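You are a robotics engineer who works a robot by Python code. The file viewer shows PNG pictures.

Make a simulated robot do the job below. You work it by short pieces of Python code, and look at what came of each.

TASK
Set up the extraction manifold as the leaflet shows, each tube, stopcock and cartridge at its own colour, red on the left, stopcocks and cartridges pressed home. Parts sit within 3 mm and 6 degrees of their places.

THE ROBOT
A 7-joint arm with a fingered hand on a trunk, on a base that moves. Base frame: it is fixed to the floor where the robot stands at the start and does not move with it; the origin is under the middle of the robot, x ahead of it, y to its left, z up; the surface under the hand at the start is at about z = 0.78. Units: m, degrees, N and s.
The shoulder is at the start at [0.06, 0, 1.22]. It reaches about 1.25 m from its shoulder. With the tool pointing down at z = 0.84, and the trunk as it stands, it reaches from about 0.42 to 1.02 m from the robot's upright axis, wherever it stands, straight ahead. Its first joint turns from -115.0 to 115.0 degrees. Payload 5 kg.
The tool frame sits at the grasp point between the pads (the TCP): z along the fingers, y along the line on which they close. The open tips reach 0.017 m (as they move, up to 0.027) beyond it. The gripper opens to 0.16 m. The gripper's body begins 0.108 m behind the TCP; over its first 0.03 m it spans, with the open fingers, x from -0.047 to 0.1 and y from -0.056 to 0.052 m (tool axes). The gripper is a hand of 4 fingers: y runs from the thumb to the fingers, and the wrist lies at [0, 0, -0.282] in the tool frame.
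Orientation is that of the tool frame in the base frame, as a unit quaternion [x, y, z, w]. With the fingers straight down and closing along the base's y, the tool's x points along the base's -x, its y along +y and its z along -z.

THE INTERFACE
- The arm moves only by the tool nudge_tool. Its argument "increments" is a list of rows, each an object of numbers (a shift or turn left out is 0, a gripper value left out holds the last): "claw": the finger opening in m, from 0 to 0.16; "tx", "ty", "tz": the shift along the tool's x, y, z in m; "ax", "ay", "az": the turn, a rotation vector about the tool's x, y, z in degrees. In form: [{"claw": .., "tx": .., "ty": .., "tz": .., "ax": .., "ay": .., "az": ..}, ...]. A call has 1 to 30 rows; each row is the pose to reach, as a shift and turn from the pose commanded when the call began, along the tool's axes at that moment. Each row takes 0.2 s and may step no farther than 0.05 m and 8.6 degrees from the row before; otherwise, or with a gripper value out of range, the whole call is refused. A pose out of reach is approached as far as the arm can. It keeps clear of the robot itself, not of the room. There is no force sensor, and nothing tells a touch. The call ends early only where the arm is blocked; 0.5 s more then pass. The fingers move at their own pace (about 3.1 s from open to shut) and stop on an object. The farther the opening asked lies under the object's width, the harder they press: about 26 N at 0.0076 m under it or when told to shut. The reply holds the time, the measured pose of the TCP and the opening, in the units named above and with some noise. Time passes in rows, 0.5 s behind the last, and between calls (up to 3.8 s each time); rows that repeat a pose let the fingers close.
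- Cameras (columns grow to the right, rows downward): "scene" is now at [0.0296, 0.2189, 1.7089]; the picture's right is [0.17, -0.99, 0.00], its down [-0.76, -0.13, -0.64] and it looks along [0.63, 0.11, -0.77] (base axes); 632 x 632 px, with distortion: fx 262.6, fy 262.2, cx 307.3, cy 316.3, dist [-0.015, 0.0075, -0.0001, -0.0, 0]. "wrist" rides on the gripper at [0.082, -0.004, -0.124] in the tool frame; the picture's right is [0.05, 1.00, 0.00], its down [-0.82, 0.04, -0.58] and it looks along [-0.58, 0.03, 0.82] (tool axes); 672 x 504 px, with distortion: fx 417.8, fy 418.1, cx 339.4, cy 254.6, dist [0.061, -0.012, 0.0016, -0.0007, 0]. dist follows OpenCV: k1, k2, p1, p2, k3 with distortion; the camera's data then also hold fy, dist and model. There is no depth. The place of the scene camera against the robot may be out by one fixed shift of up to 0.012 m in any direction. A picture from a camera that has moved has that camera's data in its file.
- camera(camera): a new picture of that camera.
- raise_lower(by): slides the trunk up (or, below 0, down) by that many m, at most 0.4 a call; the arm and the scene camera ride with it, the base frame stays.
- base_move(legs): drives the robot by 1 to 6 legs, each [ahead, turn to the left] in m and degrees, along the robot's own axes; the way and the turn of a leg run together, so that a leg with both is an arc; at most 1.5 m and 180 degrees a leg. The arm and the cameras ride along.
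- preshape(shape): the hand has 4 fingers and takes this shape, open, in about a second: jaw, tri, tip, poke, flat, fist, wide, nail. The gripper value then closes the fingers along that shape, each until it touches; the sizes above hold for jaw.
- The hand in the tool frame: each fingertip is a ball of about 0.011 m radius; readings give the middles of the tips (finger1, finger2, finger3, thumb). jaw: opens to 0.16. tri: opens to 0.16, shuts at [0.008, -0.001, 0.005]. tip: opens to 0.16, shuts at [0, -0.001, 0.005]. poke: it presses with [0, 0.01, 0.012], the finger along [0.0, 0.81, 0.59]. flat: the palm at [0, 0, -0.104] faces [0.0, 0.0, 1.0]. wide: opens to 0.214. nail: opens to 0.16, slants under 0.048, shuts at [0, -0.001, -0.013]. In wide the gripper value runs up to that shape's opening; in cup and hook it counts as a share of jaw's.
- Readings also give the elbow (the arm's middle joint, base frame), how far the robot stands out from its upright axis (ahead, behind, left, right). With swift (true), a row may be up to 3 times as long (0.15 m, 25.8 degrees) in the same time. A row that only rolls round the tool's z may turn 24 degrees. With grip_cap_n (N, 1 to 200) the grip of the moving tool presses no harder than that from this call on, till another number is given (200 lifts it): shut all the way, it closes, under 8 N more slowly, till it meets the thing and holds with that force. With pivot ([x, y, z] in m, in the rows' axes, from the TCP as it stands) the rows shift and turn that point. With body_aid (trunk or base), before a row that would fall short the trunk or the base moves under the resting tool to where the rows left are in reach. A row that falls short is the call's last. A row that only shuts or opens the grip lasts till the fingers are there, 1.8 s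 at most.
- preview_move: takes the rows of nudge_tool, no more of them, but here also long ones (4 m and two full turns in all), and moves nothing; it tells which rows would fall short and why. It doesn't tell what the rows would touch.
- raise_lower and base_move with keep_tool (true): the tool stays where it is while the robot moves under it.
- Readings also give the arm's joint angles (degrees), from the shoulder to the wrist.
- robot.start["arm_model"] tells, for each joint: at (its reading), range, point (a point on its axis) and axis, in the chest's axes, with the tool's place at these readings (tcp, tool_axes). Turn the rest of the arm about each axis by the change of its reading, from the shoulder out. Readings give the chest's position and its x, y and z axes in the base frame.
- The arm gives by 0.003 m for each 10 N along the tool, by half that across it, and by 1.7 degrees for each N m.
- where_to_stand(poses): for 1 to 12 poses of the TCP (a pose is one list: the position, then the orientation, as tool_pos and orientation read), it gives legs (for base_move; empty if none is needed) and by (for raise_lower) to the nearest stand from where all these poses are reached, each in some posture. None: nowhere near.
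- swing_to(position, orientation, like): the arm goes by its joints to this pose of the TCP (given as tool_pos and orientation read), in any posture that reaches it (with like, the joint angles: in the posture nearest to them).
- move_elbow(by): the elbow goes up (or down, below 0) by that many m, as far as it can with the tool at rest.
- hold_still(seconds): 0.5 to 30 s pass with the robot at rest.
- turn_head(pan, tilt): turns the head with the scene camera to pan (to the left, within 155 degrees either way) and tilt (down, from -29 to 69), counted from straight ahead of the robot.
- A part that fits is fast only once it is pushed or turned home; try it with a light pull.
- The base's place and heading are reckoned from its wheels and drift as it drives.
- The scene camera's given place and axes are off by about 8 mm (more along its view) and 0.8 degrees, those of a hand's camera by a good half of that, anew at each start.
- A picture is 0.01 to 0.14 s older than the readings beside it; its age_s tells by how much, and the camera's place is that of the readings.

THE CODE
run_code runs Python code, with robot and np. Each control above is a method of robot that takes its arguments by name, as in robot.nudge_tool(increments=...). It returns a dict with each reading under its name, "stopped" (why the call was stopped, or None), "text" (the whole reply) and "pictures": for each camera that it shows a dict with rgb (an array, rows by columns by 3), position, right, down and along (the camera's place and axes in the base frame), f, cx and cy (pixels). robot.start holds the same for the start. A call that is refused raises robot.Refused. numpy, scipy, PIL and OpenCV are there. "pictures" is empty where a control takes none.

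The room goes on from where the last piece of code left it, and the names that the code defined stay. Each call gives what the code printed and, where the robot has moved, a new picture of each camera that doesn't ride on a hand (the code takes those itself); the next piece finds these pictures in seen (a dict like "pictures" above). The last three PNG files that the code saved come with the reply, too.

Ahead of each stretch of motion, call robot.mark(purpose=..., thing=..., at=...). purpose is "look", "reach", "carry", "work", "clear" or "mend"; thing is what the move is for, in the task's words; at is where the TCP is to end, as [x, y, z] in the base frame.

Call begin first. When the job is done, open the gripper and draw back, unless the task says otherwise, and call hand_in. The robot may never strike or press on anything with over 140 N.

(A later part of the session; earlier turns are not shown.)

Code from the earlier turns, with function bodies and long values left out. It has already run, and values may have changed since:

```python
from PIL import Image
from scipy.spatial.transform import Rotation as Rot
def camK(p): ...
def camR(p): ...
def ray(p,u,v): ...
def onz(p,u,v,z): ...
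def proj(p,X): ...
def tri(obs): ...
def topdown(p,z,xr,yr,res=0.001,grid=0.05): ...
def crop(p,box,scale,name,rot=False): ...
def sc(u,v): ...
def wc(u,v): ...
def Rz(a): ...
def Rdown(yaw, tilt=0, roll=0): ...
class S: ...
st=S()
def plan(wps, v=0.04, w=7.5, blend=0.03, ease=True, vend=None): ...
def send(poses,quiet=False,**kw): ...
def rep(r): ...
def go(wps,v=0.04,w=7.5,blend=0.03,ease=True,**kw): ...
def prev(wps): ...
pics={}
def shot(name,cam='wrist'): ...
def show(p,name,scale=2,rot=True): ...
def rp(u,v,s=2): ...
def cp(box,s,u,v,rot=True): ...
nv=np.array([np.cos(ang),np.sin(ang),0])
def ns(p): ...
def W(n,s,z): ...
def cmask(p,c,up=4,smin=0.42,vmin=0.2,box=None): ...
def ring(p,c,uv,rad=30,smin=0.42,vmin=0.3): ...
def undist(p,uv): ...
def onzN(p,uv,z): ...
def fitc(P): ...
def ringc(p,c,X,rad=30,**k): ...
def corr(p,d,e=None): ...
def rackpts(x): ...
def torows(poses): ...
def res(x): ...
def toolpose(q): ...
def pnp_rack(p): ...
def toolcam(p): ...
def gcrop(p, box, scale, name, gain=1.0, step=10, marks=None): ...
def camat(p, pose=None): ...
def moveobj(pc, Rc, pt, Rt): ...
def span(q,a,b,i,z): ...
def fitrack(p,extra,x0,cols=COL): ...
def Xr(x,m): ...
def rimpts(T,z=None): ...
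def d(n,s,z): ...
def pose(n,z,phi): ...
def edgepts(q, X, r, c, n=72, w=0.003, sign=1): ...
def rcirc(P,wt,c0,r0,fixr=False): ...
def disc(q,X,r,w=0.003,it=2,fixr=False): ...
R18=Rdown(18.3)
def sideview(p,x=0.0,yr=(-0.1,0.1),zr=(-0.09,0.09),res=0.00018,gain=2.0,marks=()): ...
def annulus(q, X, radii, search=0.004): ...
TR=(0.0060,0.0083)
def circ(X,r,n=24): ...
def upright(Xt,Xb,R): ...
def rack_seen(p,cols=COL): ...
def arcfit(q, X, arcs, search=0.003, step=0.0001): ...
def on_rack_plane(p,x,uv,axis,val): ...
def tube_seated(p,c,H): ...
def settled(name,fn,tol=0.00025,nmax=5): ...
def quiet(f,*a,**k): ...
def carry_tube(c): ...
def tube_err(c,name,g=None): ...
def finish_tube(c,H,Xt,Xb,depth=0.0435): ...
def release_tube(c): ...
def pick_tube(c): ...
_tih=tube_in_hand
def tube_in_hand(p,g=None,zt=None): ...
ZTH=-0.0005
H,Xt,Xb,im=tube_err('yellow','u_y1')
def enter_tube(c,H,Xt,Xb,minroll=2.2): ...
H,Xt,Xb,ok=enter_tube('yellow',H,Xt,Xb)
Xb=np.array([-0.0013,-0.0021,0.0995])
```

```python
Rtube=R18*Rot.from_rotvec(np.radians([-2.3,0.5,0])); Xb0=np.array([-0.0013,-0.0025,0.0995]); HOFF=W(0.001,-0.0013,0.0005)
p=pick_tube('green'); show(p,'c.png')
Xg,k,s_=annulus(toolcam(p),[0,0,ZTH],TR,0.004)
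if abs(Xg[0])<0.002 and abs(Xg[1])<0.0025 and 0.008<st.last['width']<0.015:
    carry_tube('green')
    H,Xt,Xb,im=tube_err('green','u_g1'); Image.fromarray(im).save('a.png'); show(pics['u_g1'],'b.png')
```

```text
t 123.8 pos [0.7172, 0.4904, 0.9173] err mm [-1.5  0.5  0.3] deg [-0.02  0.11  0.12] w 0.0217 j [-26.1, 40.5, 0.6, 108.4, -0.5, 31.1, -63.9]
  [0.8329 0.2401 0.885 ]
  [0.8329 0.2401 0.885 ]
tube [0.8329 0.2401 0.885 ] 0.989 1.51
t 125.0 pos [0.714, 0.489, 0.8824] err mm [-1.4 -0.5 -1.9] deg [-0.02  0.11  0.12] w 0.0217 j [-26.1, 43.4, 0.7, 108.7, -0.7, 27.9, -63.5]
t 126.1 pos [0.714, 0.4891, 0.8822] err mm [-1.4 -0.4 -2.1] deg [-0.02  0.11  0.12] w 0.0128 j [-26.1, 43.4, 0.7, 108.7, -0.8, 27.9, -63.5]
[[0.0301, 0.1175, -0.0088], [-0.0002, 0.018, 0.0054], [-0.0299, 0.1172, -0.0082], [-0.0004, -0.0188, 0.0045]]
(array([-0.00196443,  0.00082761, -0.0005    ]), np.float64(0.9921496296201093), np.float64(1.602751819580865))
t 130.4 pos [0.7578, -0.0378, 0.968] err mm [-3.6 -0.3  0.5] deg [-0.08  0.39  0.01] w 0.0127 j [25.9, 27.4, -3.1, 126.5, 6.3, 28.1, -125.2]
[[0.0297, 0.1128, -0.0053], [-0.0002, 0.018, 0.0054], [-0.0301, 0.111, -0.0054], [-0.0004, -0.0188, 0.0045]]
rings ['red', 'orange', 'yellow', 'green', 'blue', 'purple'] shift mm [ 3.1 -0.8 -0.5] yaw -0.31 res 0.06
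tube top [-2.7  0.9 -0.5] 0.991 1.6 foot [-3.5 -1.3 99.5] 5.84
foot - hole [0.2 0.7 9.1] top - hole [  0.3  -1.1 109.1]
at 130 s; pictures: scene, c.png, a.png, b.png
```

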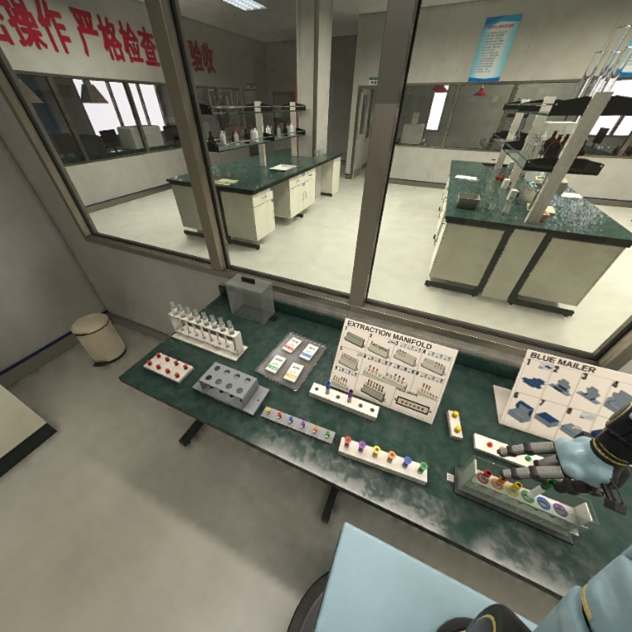

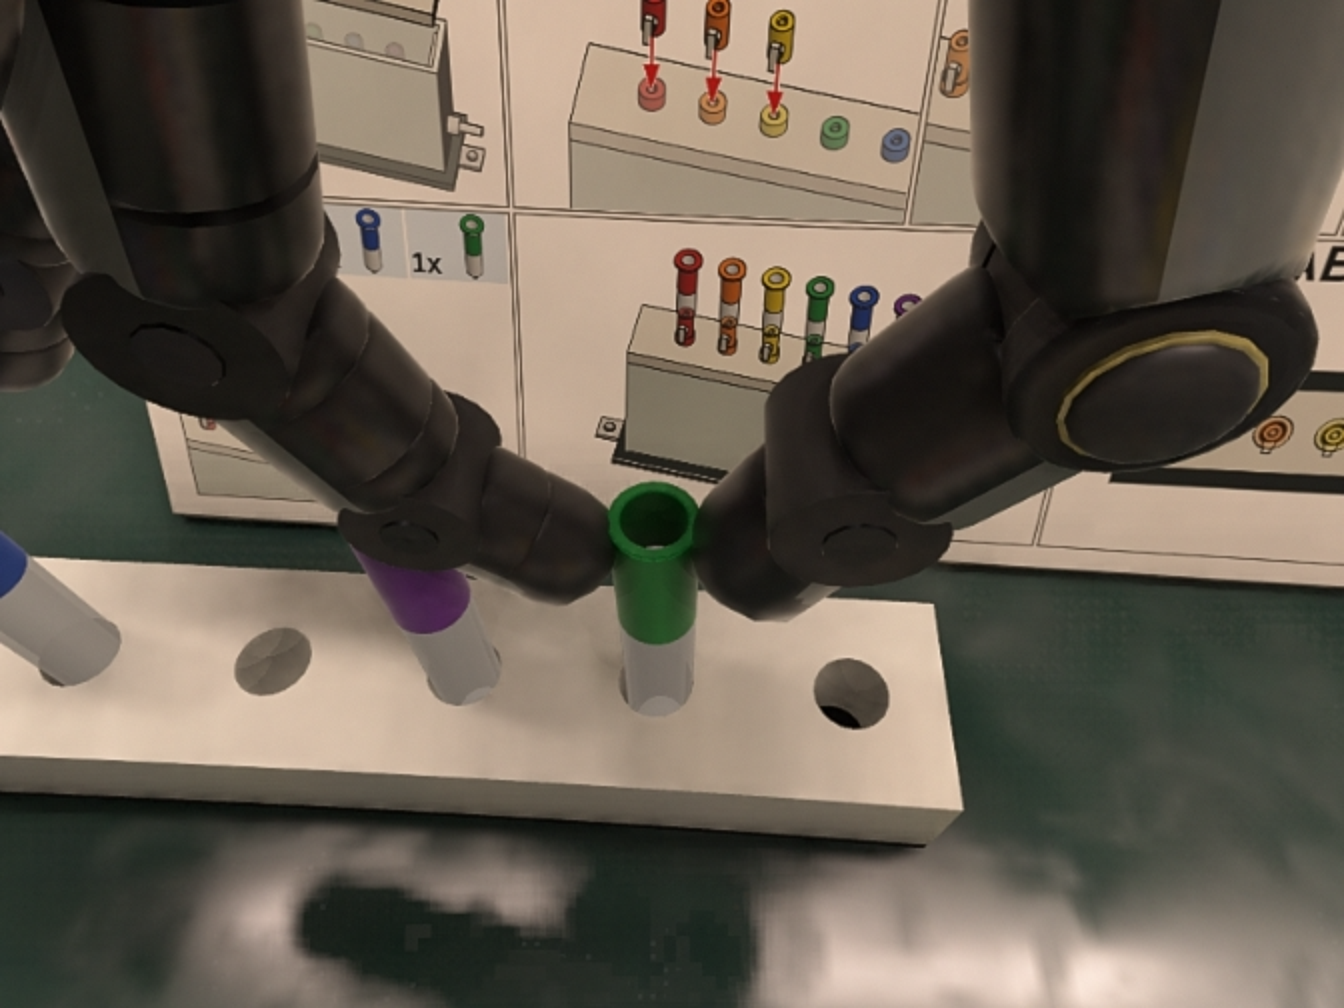

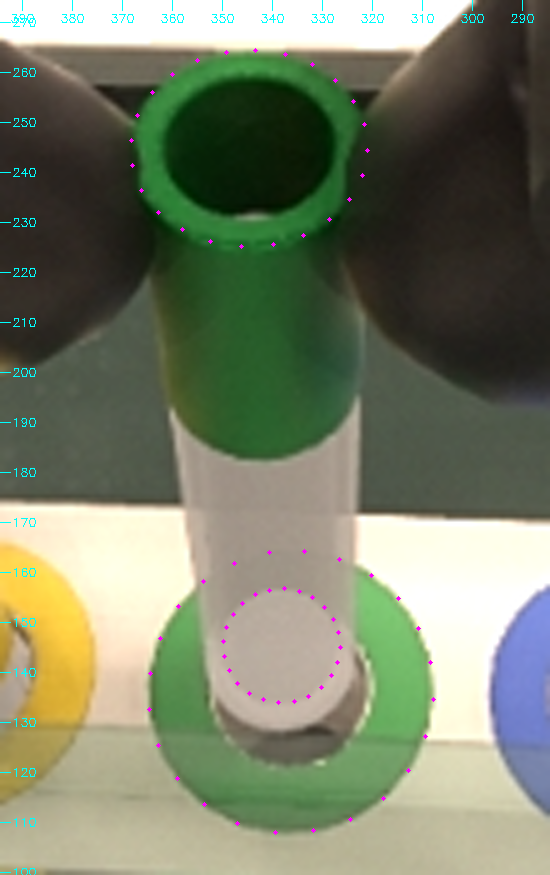

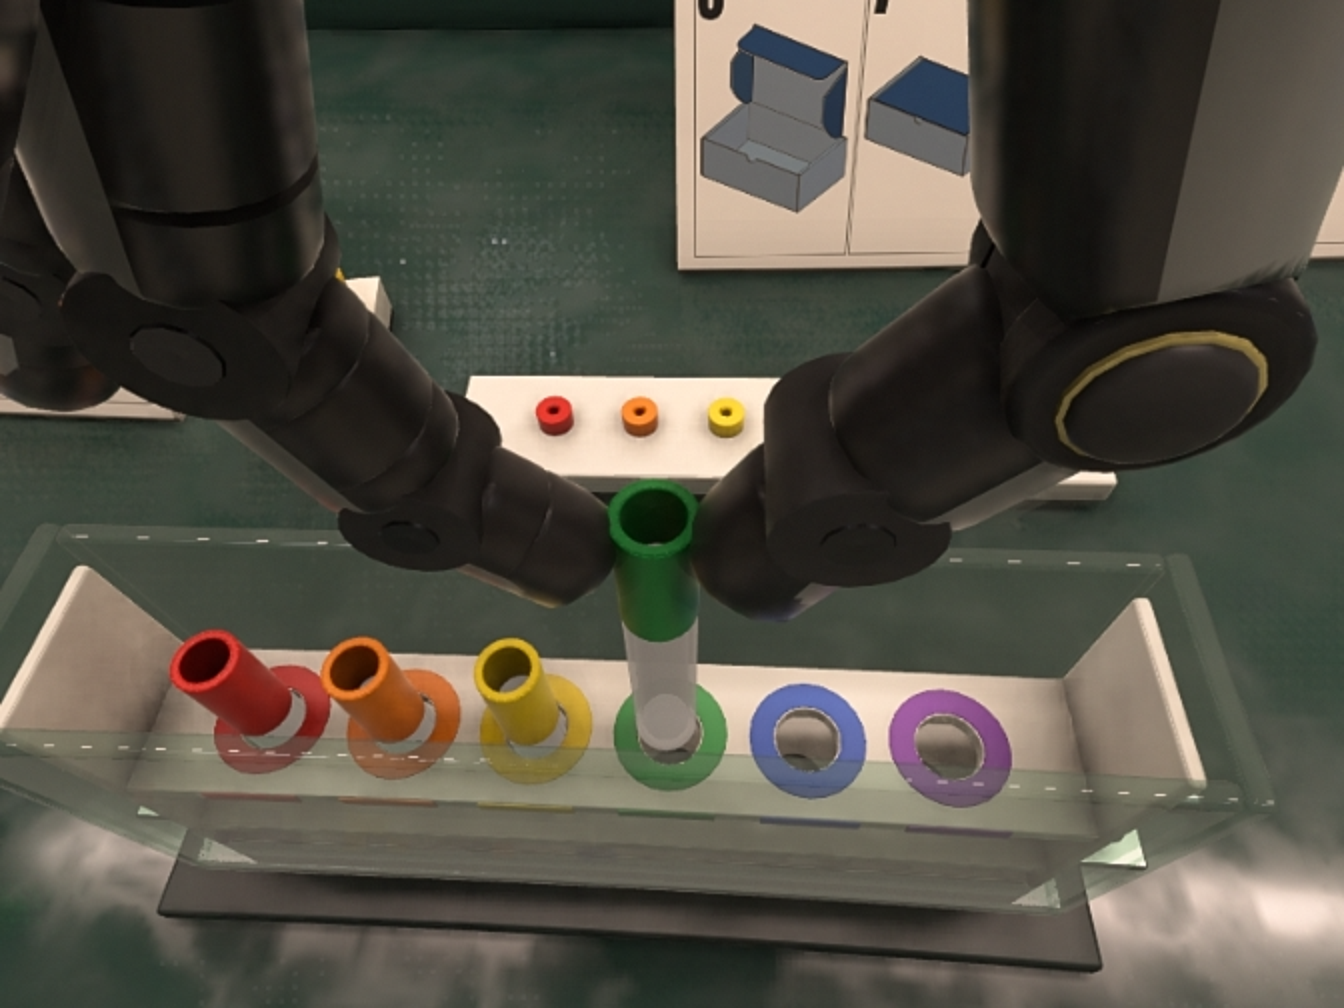

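```python
ZTH=-0.0022
Xt,Xb=tube_in_hand(pics['u_g1']); Xb_free=Xb.copy()
H={k:v-0.0004*nv for k,v in H.items()}
H,Xt,Xb,ok=enter_tube('green',H,Xt,Xb); print(ok)
if ok: print(finish_tube('green',H,Xt,Xb_free,0.0428))
```

```text
tube top [-1.6  0.8 -2.2] 0.977 1.6 foot [-2.8 -1.5 97.8] 5.77
roll [-2.2   0.68  0.01] lean [-0.  -1.6  0. ]
t 132.1 pos [0.7602, -0.0357, 0.9277] err mm [-1.3  0.9 -1.1] deg [0.09 0.14 0.01] w 0.0127 j [26.6, 31.9, -2.1, 126.3, 6.6, 23.8, -125.3]
[[0.0297, 0.1128, -0.0053], [-0.0002, 0.018, 0.0054], [-0.0301, 0.111, -0.0054], [-0.0004, -0.0188, 0.0045]]
rings ['red', 'orange', 'yellow', 'green', 'blue', 'purple'] shift mm [ 0.6 -0.6  0.5] yaw -0.3 res 0.1
tube top [-1.6  0.9 -2.2] 0.98 1.53 foot [-2.4 -1.2 97.8] 6.04
foot - hole [  1.7   1.2 -29. ] top - hole [ 2.1 -0.6 71. ]
True
t 133.0 pos [0.759, -0.0372, 0.9155] err mm [-0.6  0.2  0.5] deg [0.09 0.14 0.01] w 0.0127 j [27.0, 33.3, -1.7, 126.4, 6.6, 22.2, -125.5]
[[0.0297, 0.1128, -0.0053], [-0.0002, 0.018, 0.0054], [-0.0301, 0.111, -0.0054], [-0.0004, -0.0188, 0.0045]]
top in hand moved [-0.  0.  0.]
t 134.9 pos [0.7573, -0.0366, 0.9539] err mm [-2.3  0.8 -1.1] deg [0.09 0.14 0.01] w 0.0195 j [25.7, 28.7, -3.1, 126.8, 6.9, 26.4, -125.5]
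rings ['red', 'orange', 'yellow', 'green', 'blue', 'purple'] shift mm [ 1.1 -2.1  0. ] yaw -0.32 res 0.06
green top - hole (by size) [-0.3 -0.3 41.1] (if upright) [ 0.  -0.3 40.5] 1.54
True
at 135 s; pictures: scene, c.png, a.png, b.png
```

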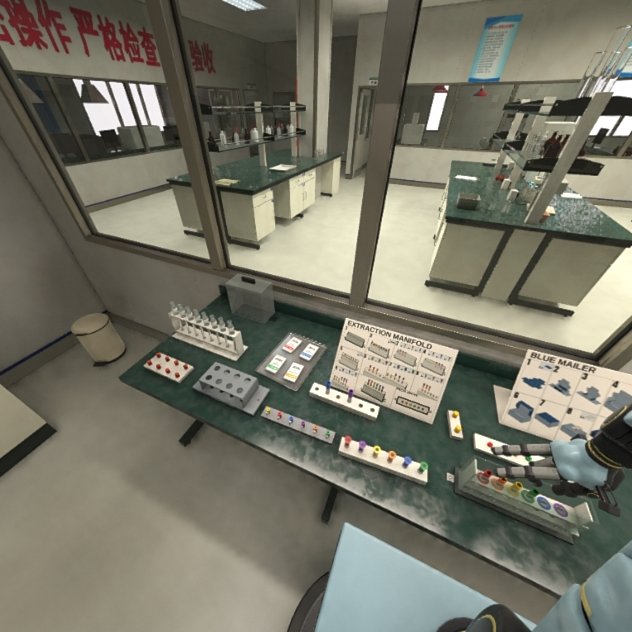

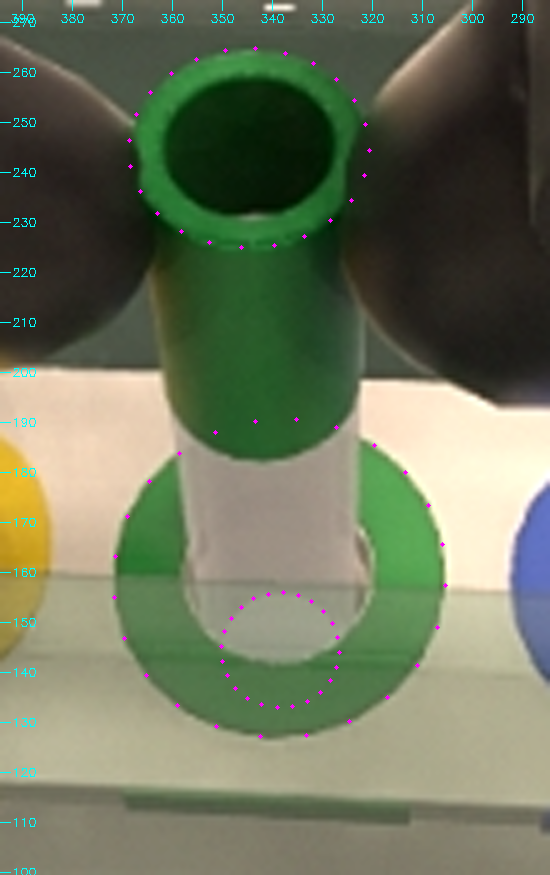

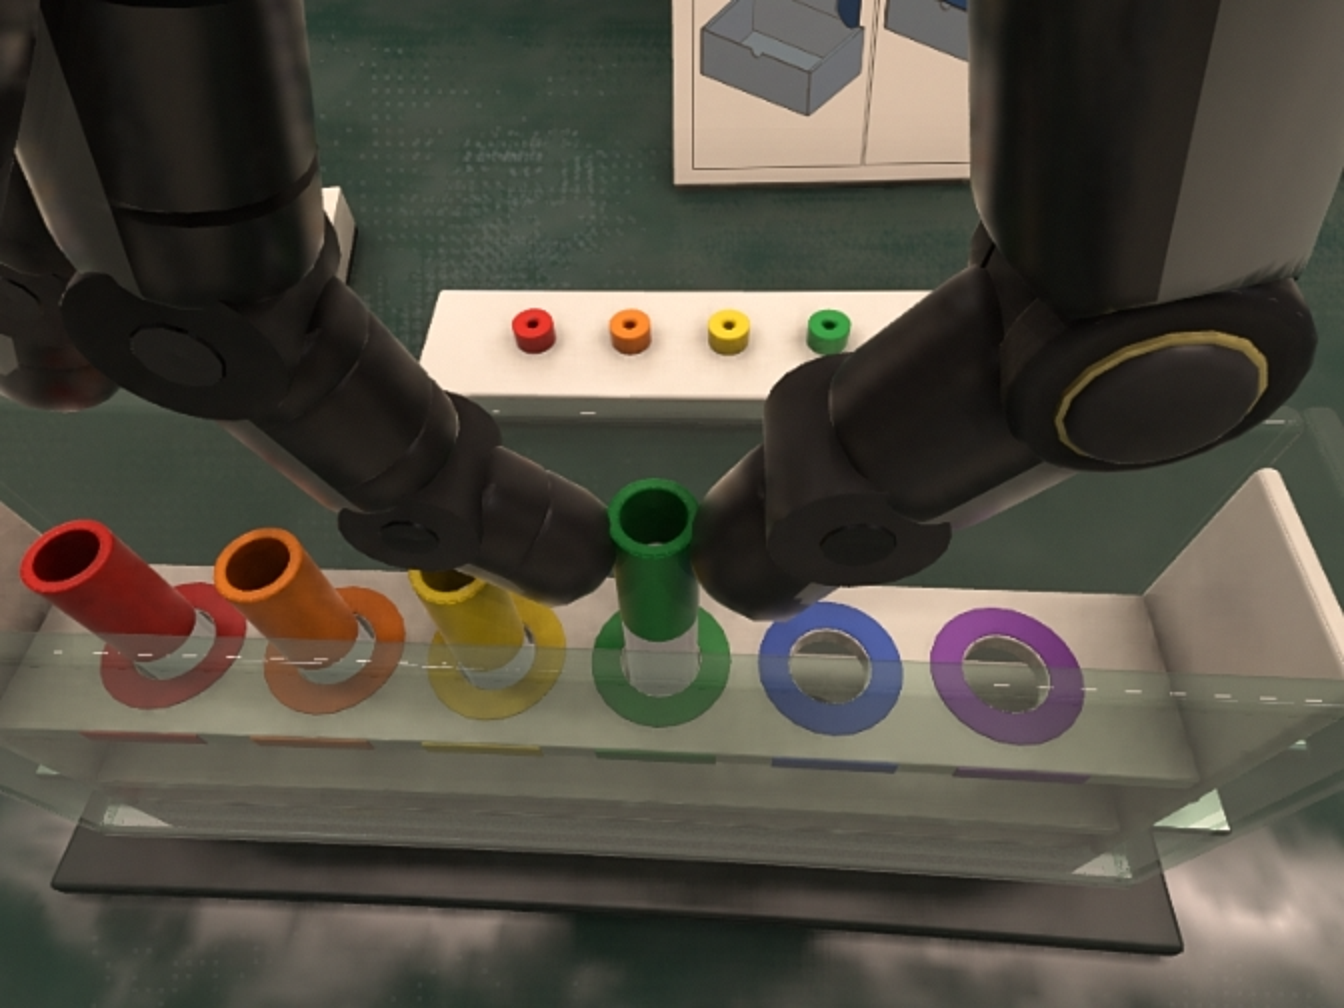

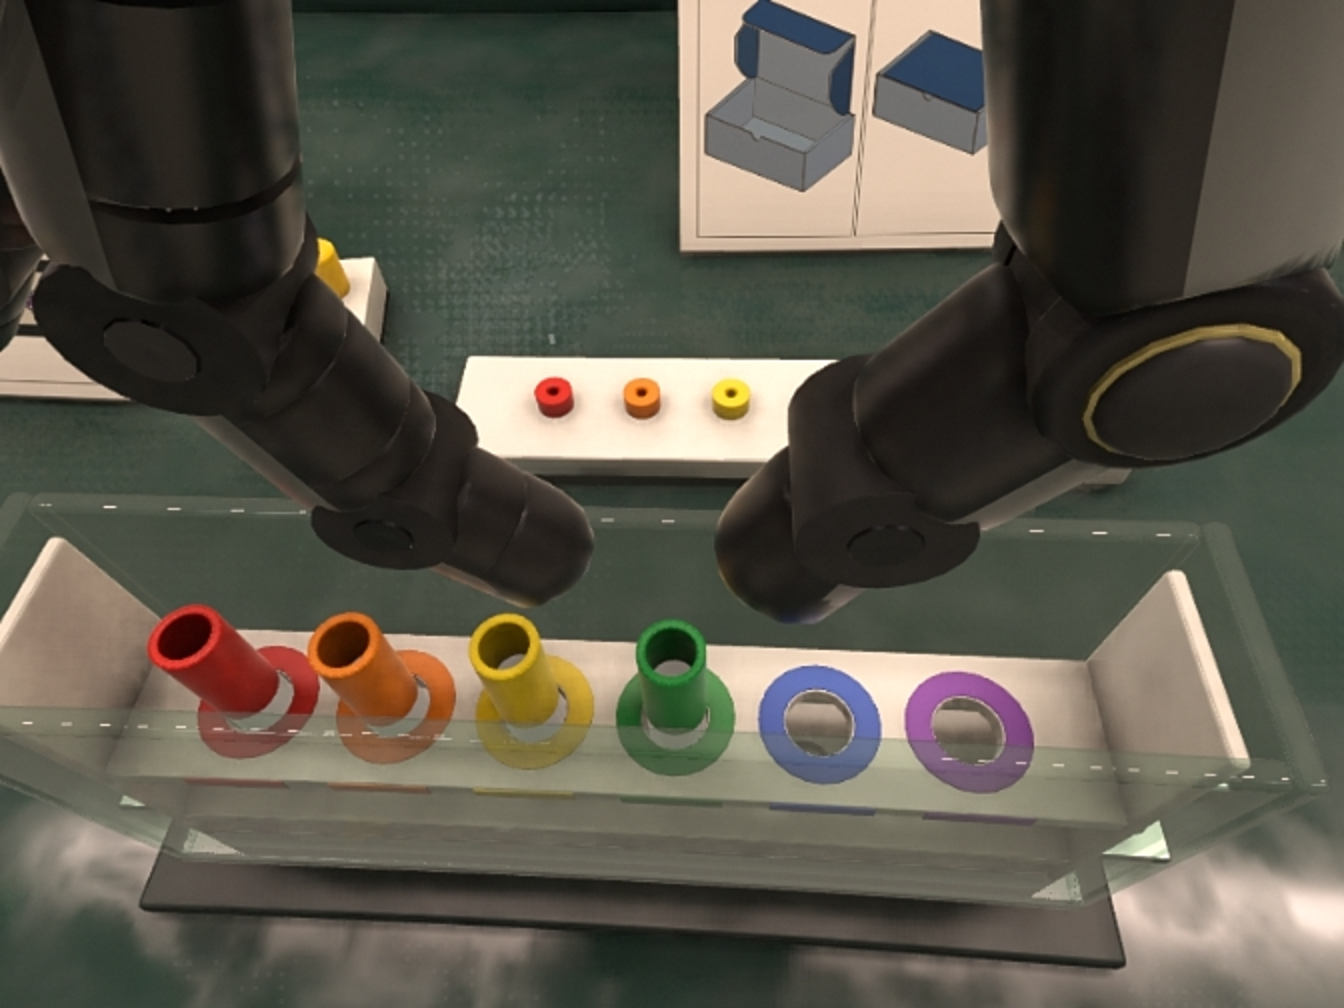

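```python
def fetch_tube(c):
    global ZTH
    ZTH=-0.001
    p=pick_tube(c); show(p,'c.png')
    ZTH=-0.0007+0.7*(st.last['tool_pos'][2]-st.p[2])
    Xg,k,s_=annulus(toolcam(p),[0,0,ZTH],TR,0.004); print('ZTH',ZTH,Xg)
    assert abs(Xg[0])<0.0025 and abs(Xg[1])<0.0025 and 0.008<st.last['width']<0.015
    carry_tube(c)
    H,Xt,Xb,im=tube_err(c,'u1_'+c); Image.fromarray(im).save('a.png'); show(pics['u1_'+c],'b.png')
    return H,Xt,Xb
Xb0=np.array([-0.002,-0.002,0.0985])
H,Xt,Xb=fetch_tube('blue')
```

```text
t 138.9 pos [0.6779, 0.6221, 0.9131] err mm [ 1.4 -0.6 -3.9] deg [-0.17  0.32  0.  ] w 0.0202 j [-40.5, 46.3, -5.5, 96.1, 6.7, 38.1, -59.4]
  [0.8356 0.3798 0.885 ]
  [0.8356 0.3798 0.885 ]
tube [0.8356 0.3798 0.885 ] 1.011 1.36
t 140.0 pos [0.6743, 0.6234, 0.8831] err mm [ 0.2  0.4 -1.2] deg [-0.04  0.23  0.  ] w 0.0202 j [-40.5, 48.8, -5.0, 96.1, 6.7, 35.5, -59.0]
t 141.1 pos [0.6742, 0.6232, 0.8833] err mm [ 0.1  0.2 -1. ] deg [-0.04  0.23  0.  ] w 0.0122 j [-40.5, 48.8, -5.0, 96.2, 6.7, 35.5, -59.1]
[[0.0294, 0.1163, -0.0082], [-0.0006, 0.0175, 0.0056], [-0.03, 0.1138, -0.0071], [-0.0009, -0.0193, 0.0041]]
(array([-0.00173855,  0.00104214, -0.001     ]), np.float64(0.9958654541074367), np.float64(1.4089531561329265))
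ZTH -0.0014000000000000006 [-0.00146545  0.00101994 -0.0014    ]
t 146.0 pos [0.7713, -0.0741, 0.9672] err mm [-1.5  0.3  0.7] deg [-0.14  0.04  0.  ] w 0.0121 j [22.0, 29.3, -11.8, 123.6, 14.3, 30.2, -135.8]
[[0.03, 0.1099, -0.0036], [-0.0006, 0.0175, 0.0056], [-0.0303, 0.111, -0.0052], [-0.0001, -0.0181, 0.004]]
rings ['red', 'orange', 'yellow', 'green', 'blue', 'purple'] shift mm [ 0.3 -0.7 -0.2] yaw -0.33 res 0.06
tube top [-2.3  1.1 -1.4] 0.991 1.63 foot [-3.4 -3.1 98.6] 5.41
foot - hole [ 2.4 -1.7  8.6] top - hole [  2.1  -1.5 108.7]
at 146 s; pictures: scene, c.png, a.png, b.png
```

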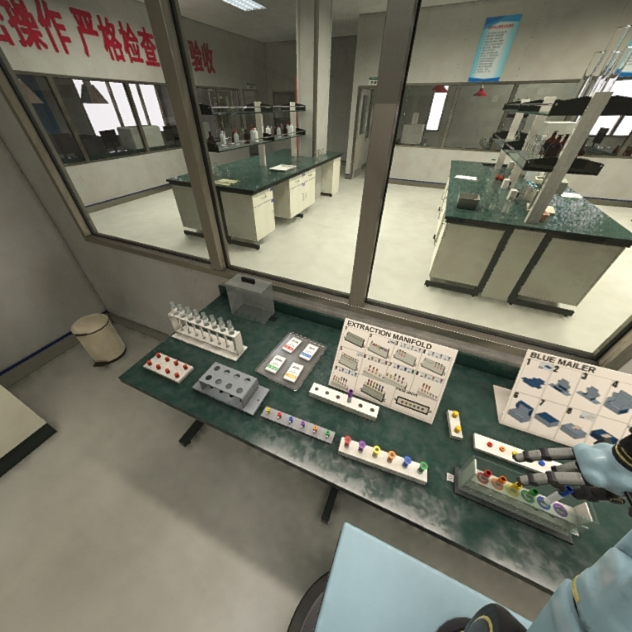

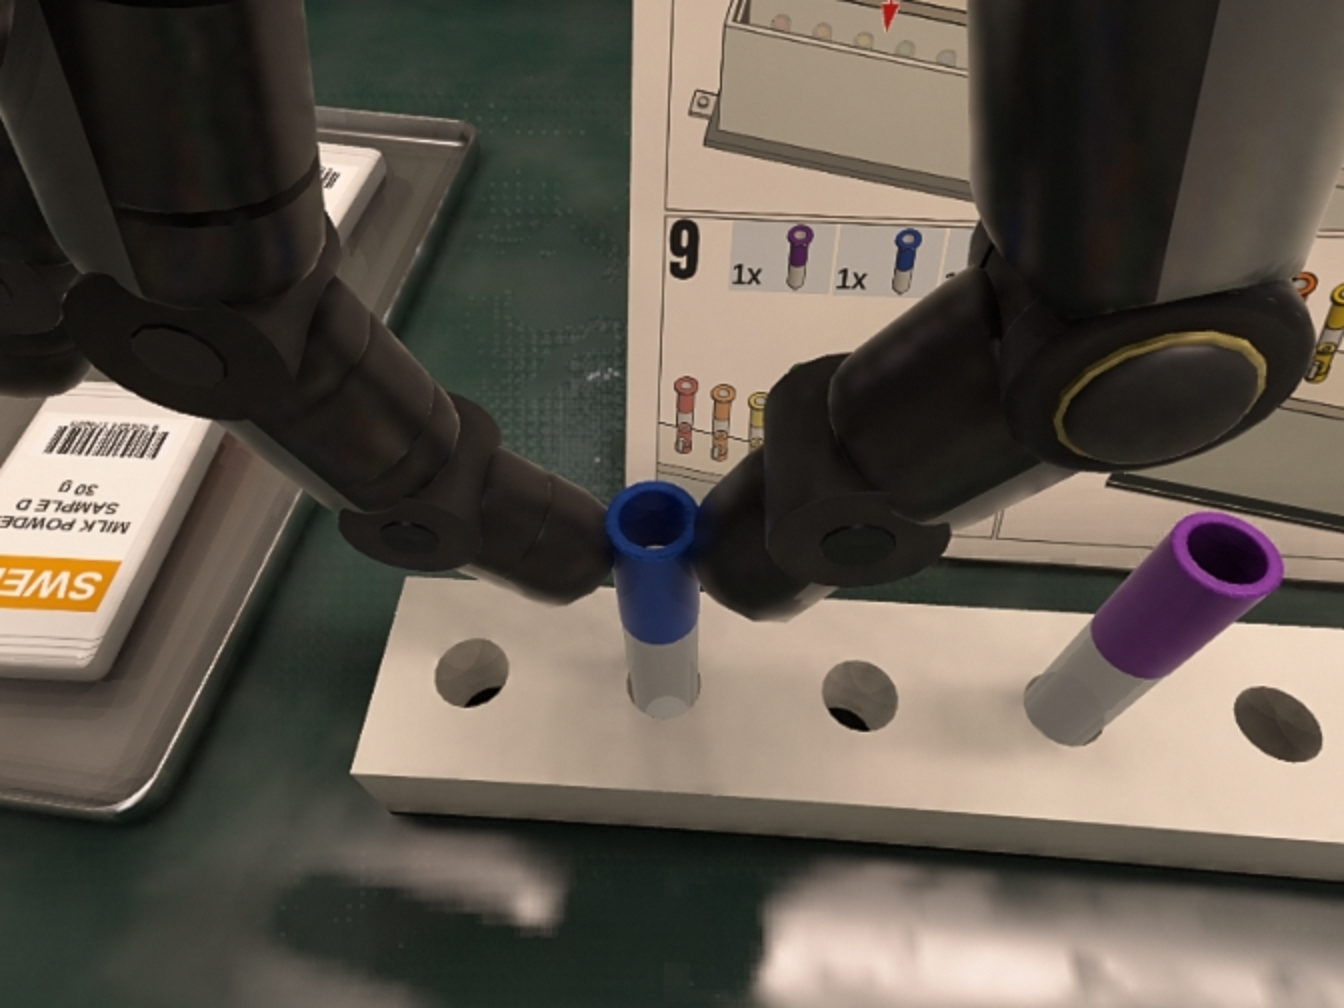

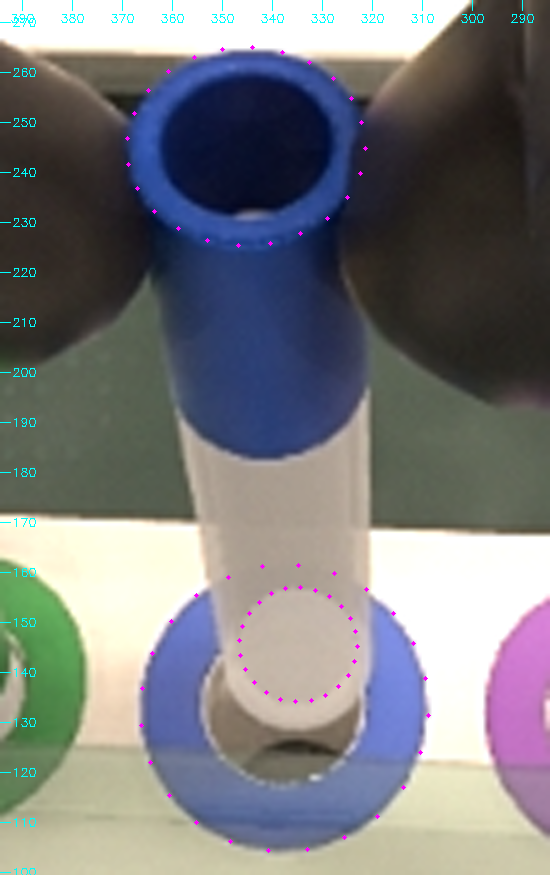

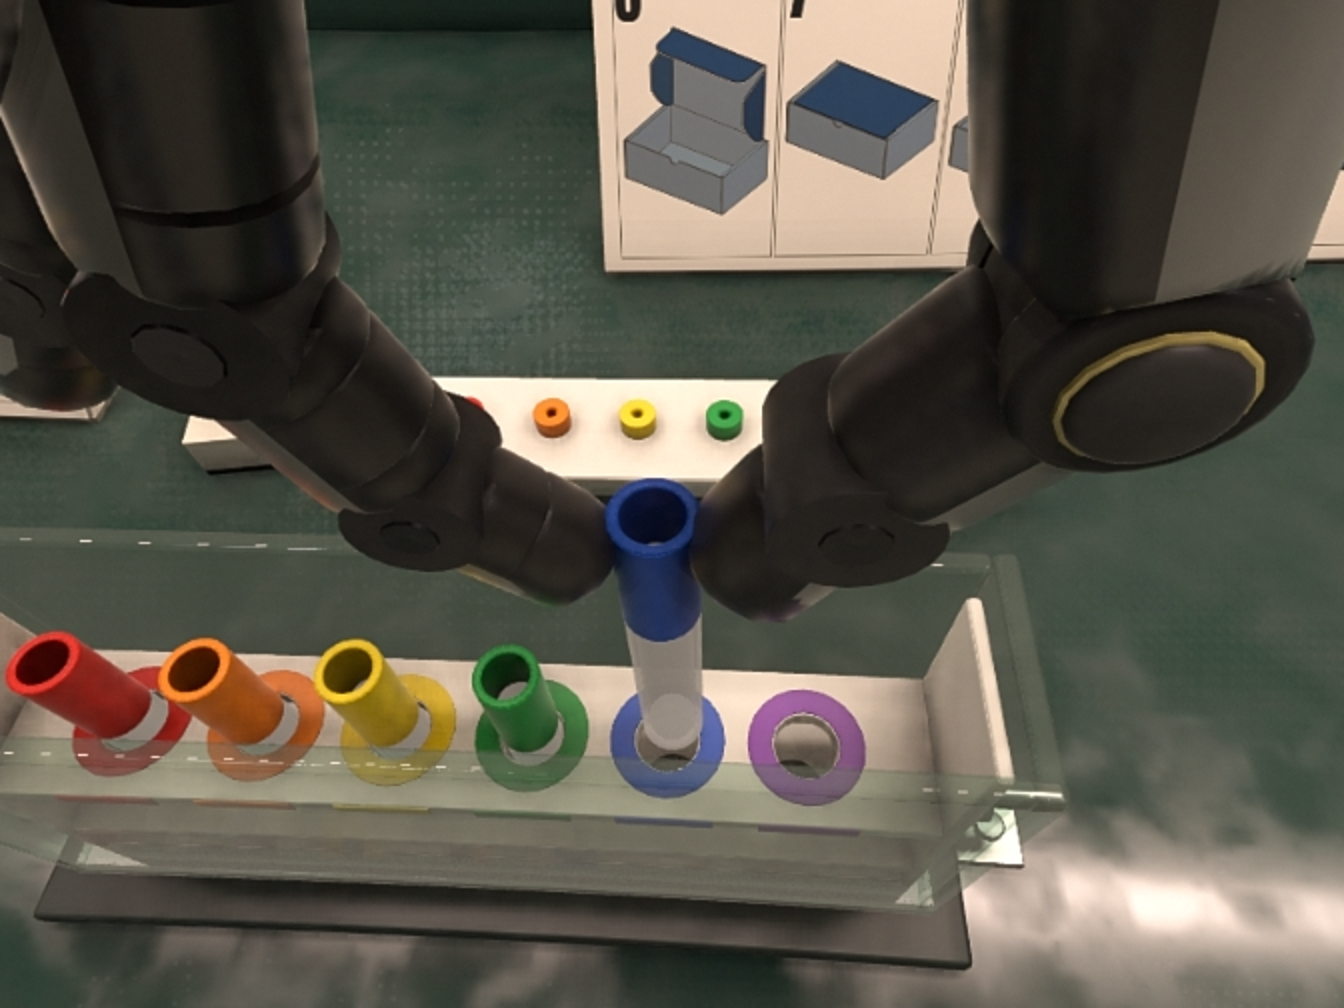

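```python
Xb_free=Xb.copy()
H,Xt,Xb,ok=enter_tube('blue',H,Xt,Xb); print(ok)
if ok: print(finish_tube('blue',H,Xt,Xb_free,0.0428))
```

```text
roll [-2.41  0.63  0.  ] lean [0. 0. 0.]
t 147.6 pos [0.7686, -0.0735, 0.9296] err mm [-1.7  0.1 -0.3] deg [-0.2  -0.12  0.01] w 0.0121 j [23.9, 33.0, -9.7, 124.1, 15.5, 25.9, -137.1]
[[0.03, 0.1099, -0.0036], [-0.0006, 0.0175, 0.0056], [-0.0303, 0.111, -0.0052], [-0.0001, -0.0181, 0.004]]
rings ['orange', 'yellow', 'green', 'blue', 'purple'] shift mm [0.3 0.2 0.5] yaw -0.36 res 0.03
tube top [-2.2  1.1 -1.4] 1.002 1.45 foot [-4.9 -2.6 98.6] 4.19
foot - hole [  1.5  -0.3 -28.7] top - hole [-0.2 -0.8 71.4]
True
t 148.7 pos [0.7694, -0.0722, 0.9164] err mm [-0.7  0.6  0.5] deg [-0.2  -0.12  0.01] w 0.0121 j [24.5, 34.5, -8.9, 124.1, 15.8, 24.3, -137.3]
[[0.03, 0.1099, -0.0036], [-0.0006, 0.0175, 0.0056], [-0.0303, 0.111, -0.0052], [-0.0001, -0.0181, 0.004]]
top in hand moved [-0.  0.  0.]
t 150.6 pos [0.7691, -0.0723, 0.9595] err mm [-1.   0.5  3.6] deg [-0.2  -0.12  0.12] w 0.0201 j [22.6, 29.8, -11.1, 124.1, 14.4, 29.0, -135.9]
 skip yellow 0.016 0.9
rings ['red', 'orange', 'green', 'blue', 'purple'] shift mm [-0.2 -1.  -3.9] yaw -0.45 res 0.07
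blue top - hole (by size) [-1.   0.3 40.8] (if upright) [-0.1  0.4 38.6] 1.59
True
at 151 s; pictures: scene, c.png, a.png, b.png
```

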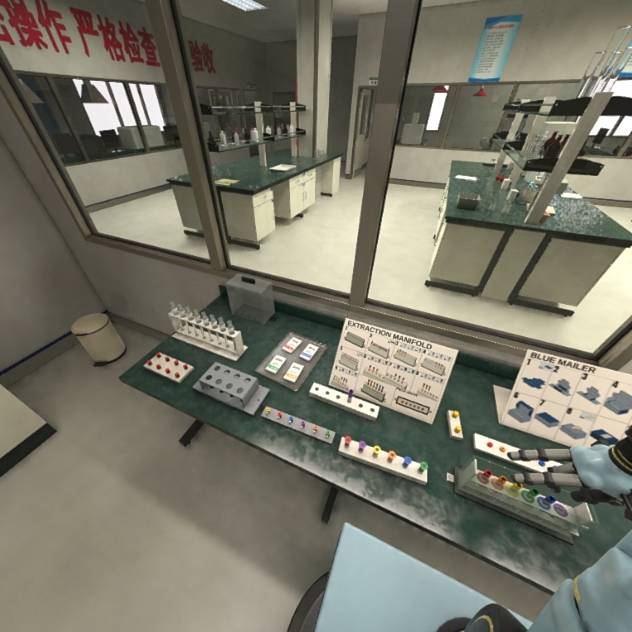

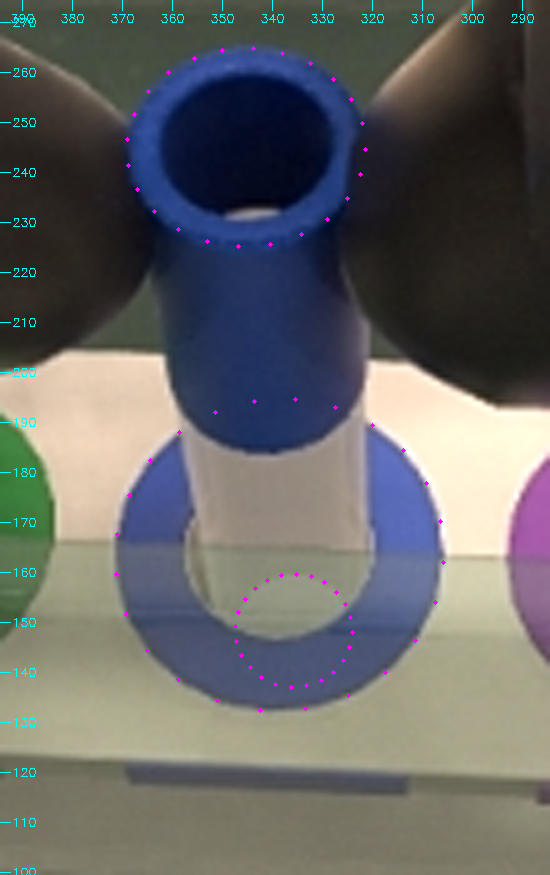

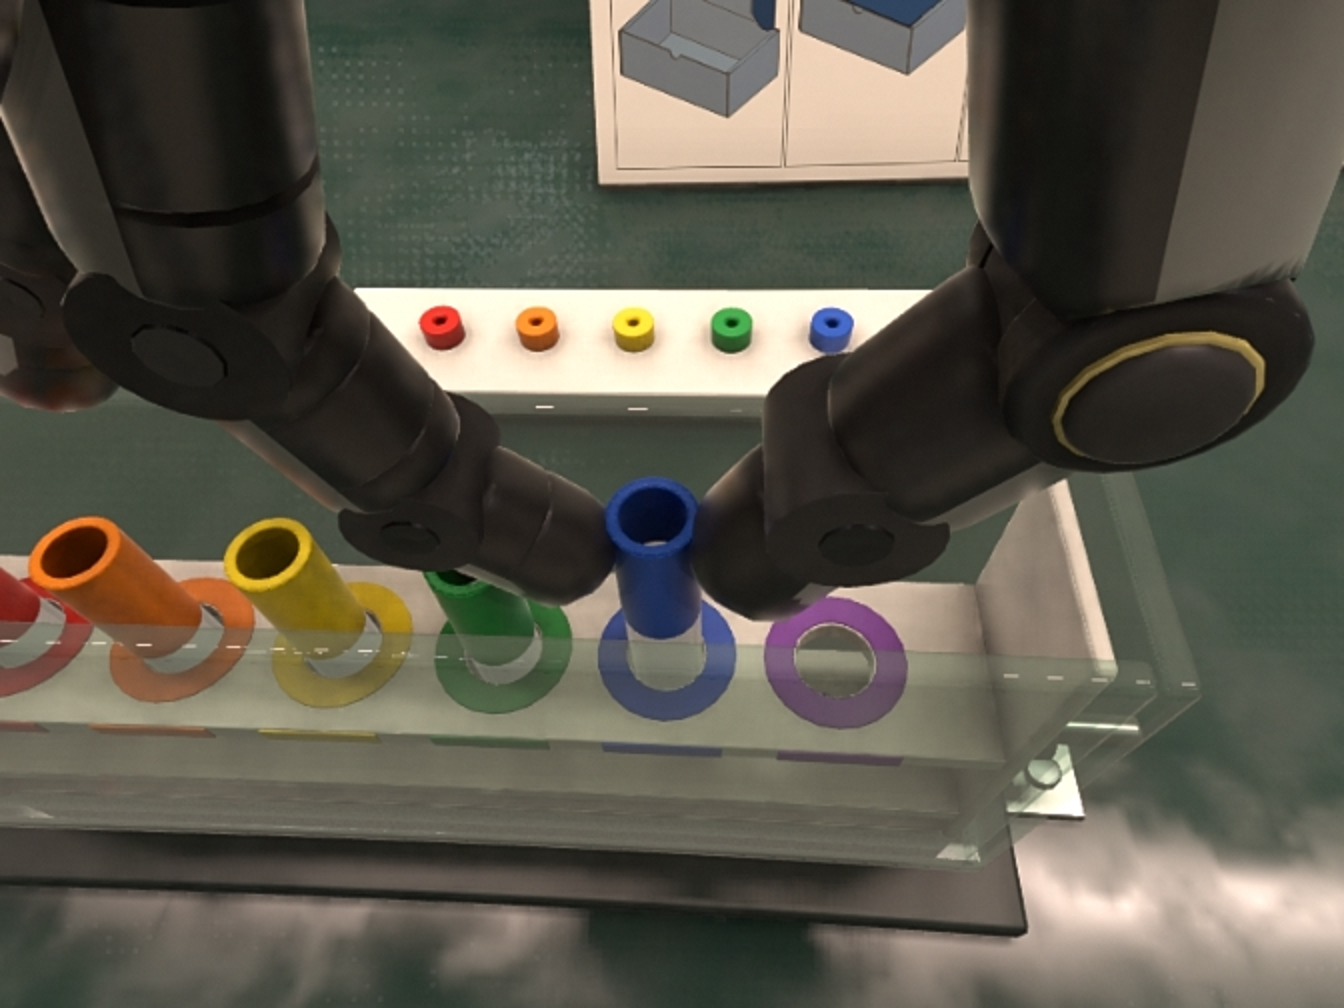

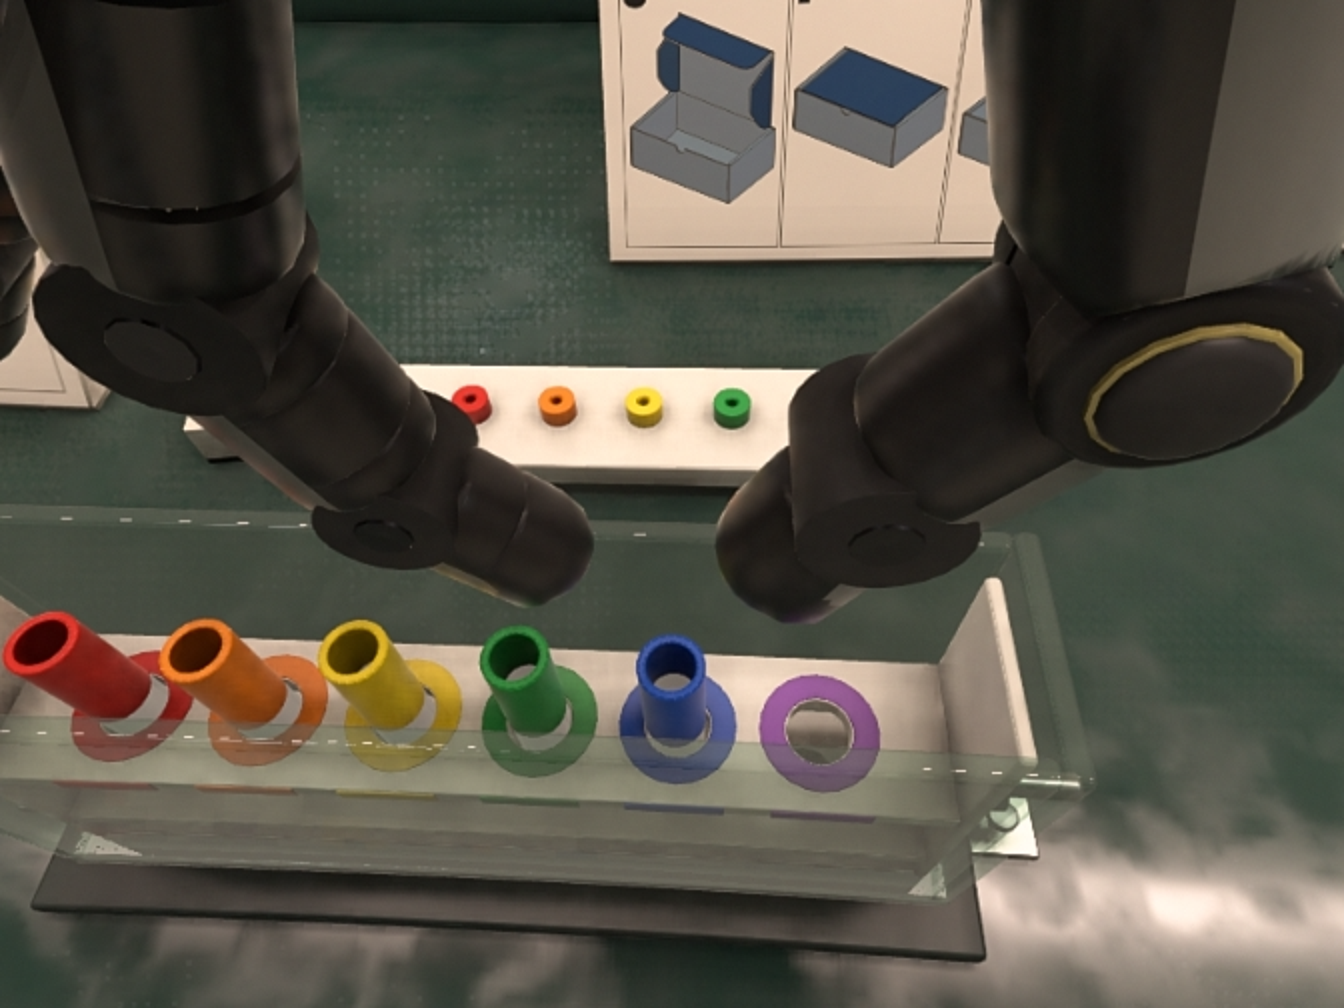

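```python
def tube_in_hand(p,g=None,zt=None):
    Xt,Xb=_tih(p,None if g is None else g-[0.001,0,0],ZTH if zt is None else zt); return Xt,Xb+[0.001,0,0]
Rtube=R18*Rot.from_rotvec(np.radians([-2.3,0,0])); Xb0=np.array([-0.0015,-0.002,0.0985])
H,Xt,Xb=fetch_tube('purple')
```

```text
t 154.4 pos [0.703, 0.5332, 0.9154] err mm [-1.7 -0.9 -1.6] deg [-0.02  0.11  0.  ] w 0.02 j [-40.1, 42.9, -12.9, 105.1, 15.9, 33.9, -73.5]
  [0.836 0.287 0.885]
  [0.836 0.287 0.885]
tube [0.836 0.287 0.885] 0.996 1.41
t 155.4 pos [0.7034, 0.5345, 0.8836] err mm [-0.2 -0.5 -0.7] deg [-0.02  0.11  0.  ] w 0.02 j [-39.1, 45.9, -11.6, 104.6, 16.3, 31.3, -73.8]
t 156.5 pos [0.7034, 0.5343, 0.8837] err mm [-0.2 -0.7 -0.6] deg [-0.02  0.11 -0.11] w 0.0114 j [-39.1, 45.8, -11.6, 104.7, 16.3, 31.2, -73.8]
[[0.03, 0.1147, -0.0069], [0.0001, 0.0175, 0.0066], [-0.0296, 0.115, -0.0074], [0.0005, -0.0195, 0.0039]]
(array([ 0.00179357,  0.00080905, -0.001     ]), np.float64(0.9894511341425111), np.float64(1.3635492767985158))
ZTH -0.0011199999999999537 [ 0.00187287  0.00080222 -0.00112   ]
t 161.1 pos [0.7818, -0.1111, 0.9662] err mm [-2.5 -0.5 -0.3] deg [0.01 0.09 0.23] w 0.0113 j [20.2, 31.4, -18.5, 120.9, 21.5, 32.3, -145.8]
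[[0.0296, 0.1107, -0.0047], [-0.0002, 0.0157, 0.0073], [-0.0301, 0.1105, -0.004], [0.0005, -0.0195, 0.0039]]
rings ['orange', 'yellow', 'green', 'blue', 'purple'] shift mm [-0.1 -1.2 -2.3] yaw -0.43 res 0.17
tube top [ 1.6  0.9 -1.1] 0.995 1.47 foot [ 0.5 -1.8 98.9] 5.77
foot - hole [-1.4  0.2 10.4] top - hole [ -1.5  -1.2 110.4]
at 161 s; pictures: scene, c.png, a.png, b.png
```

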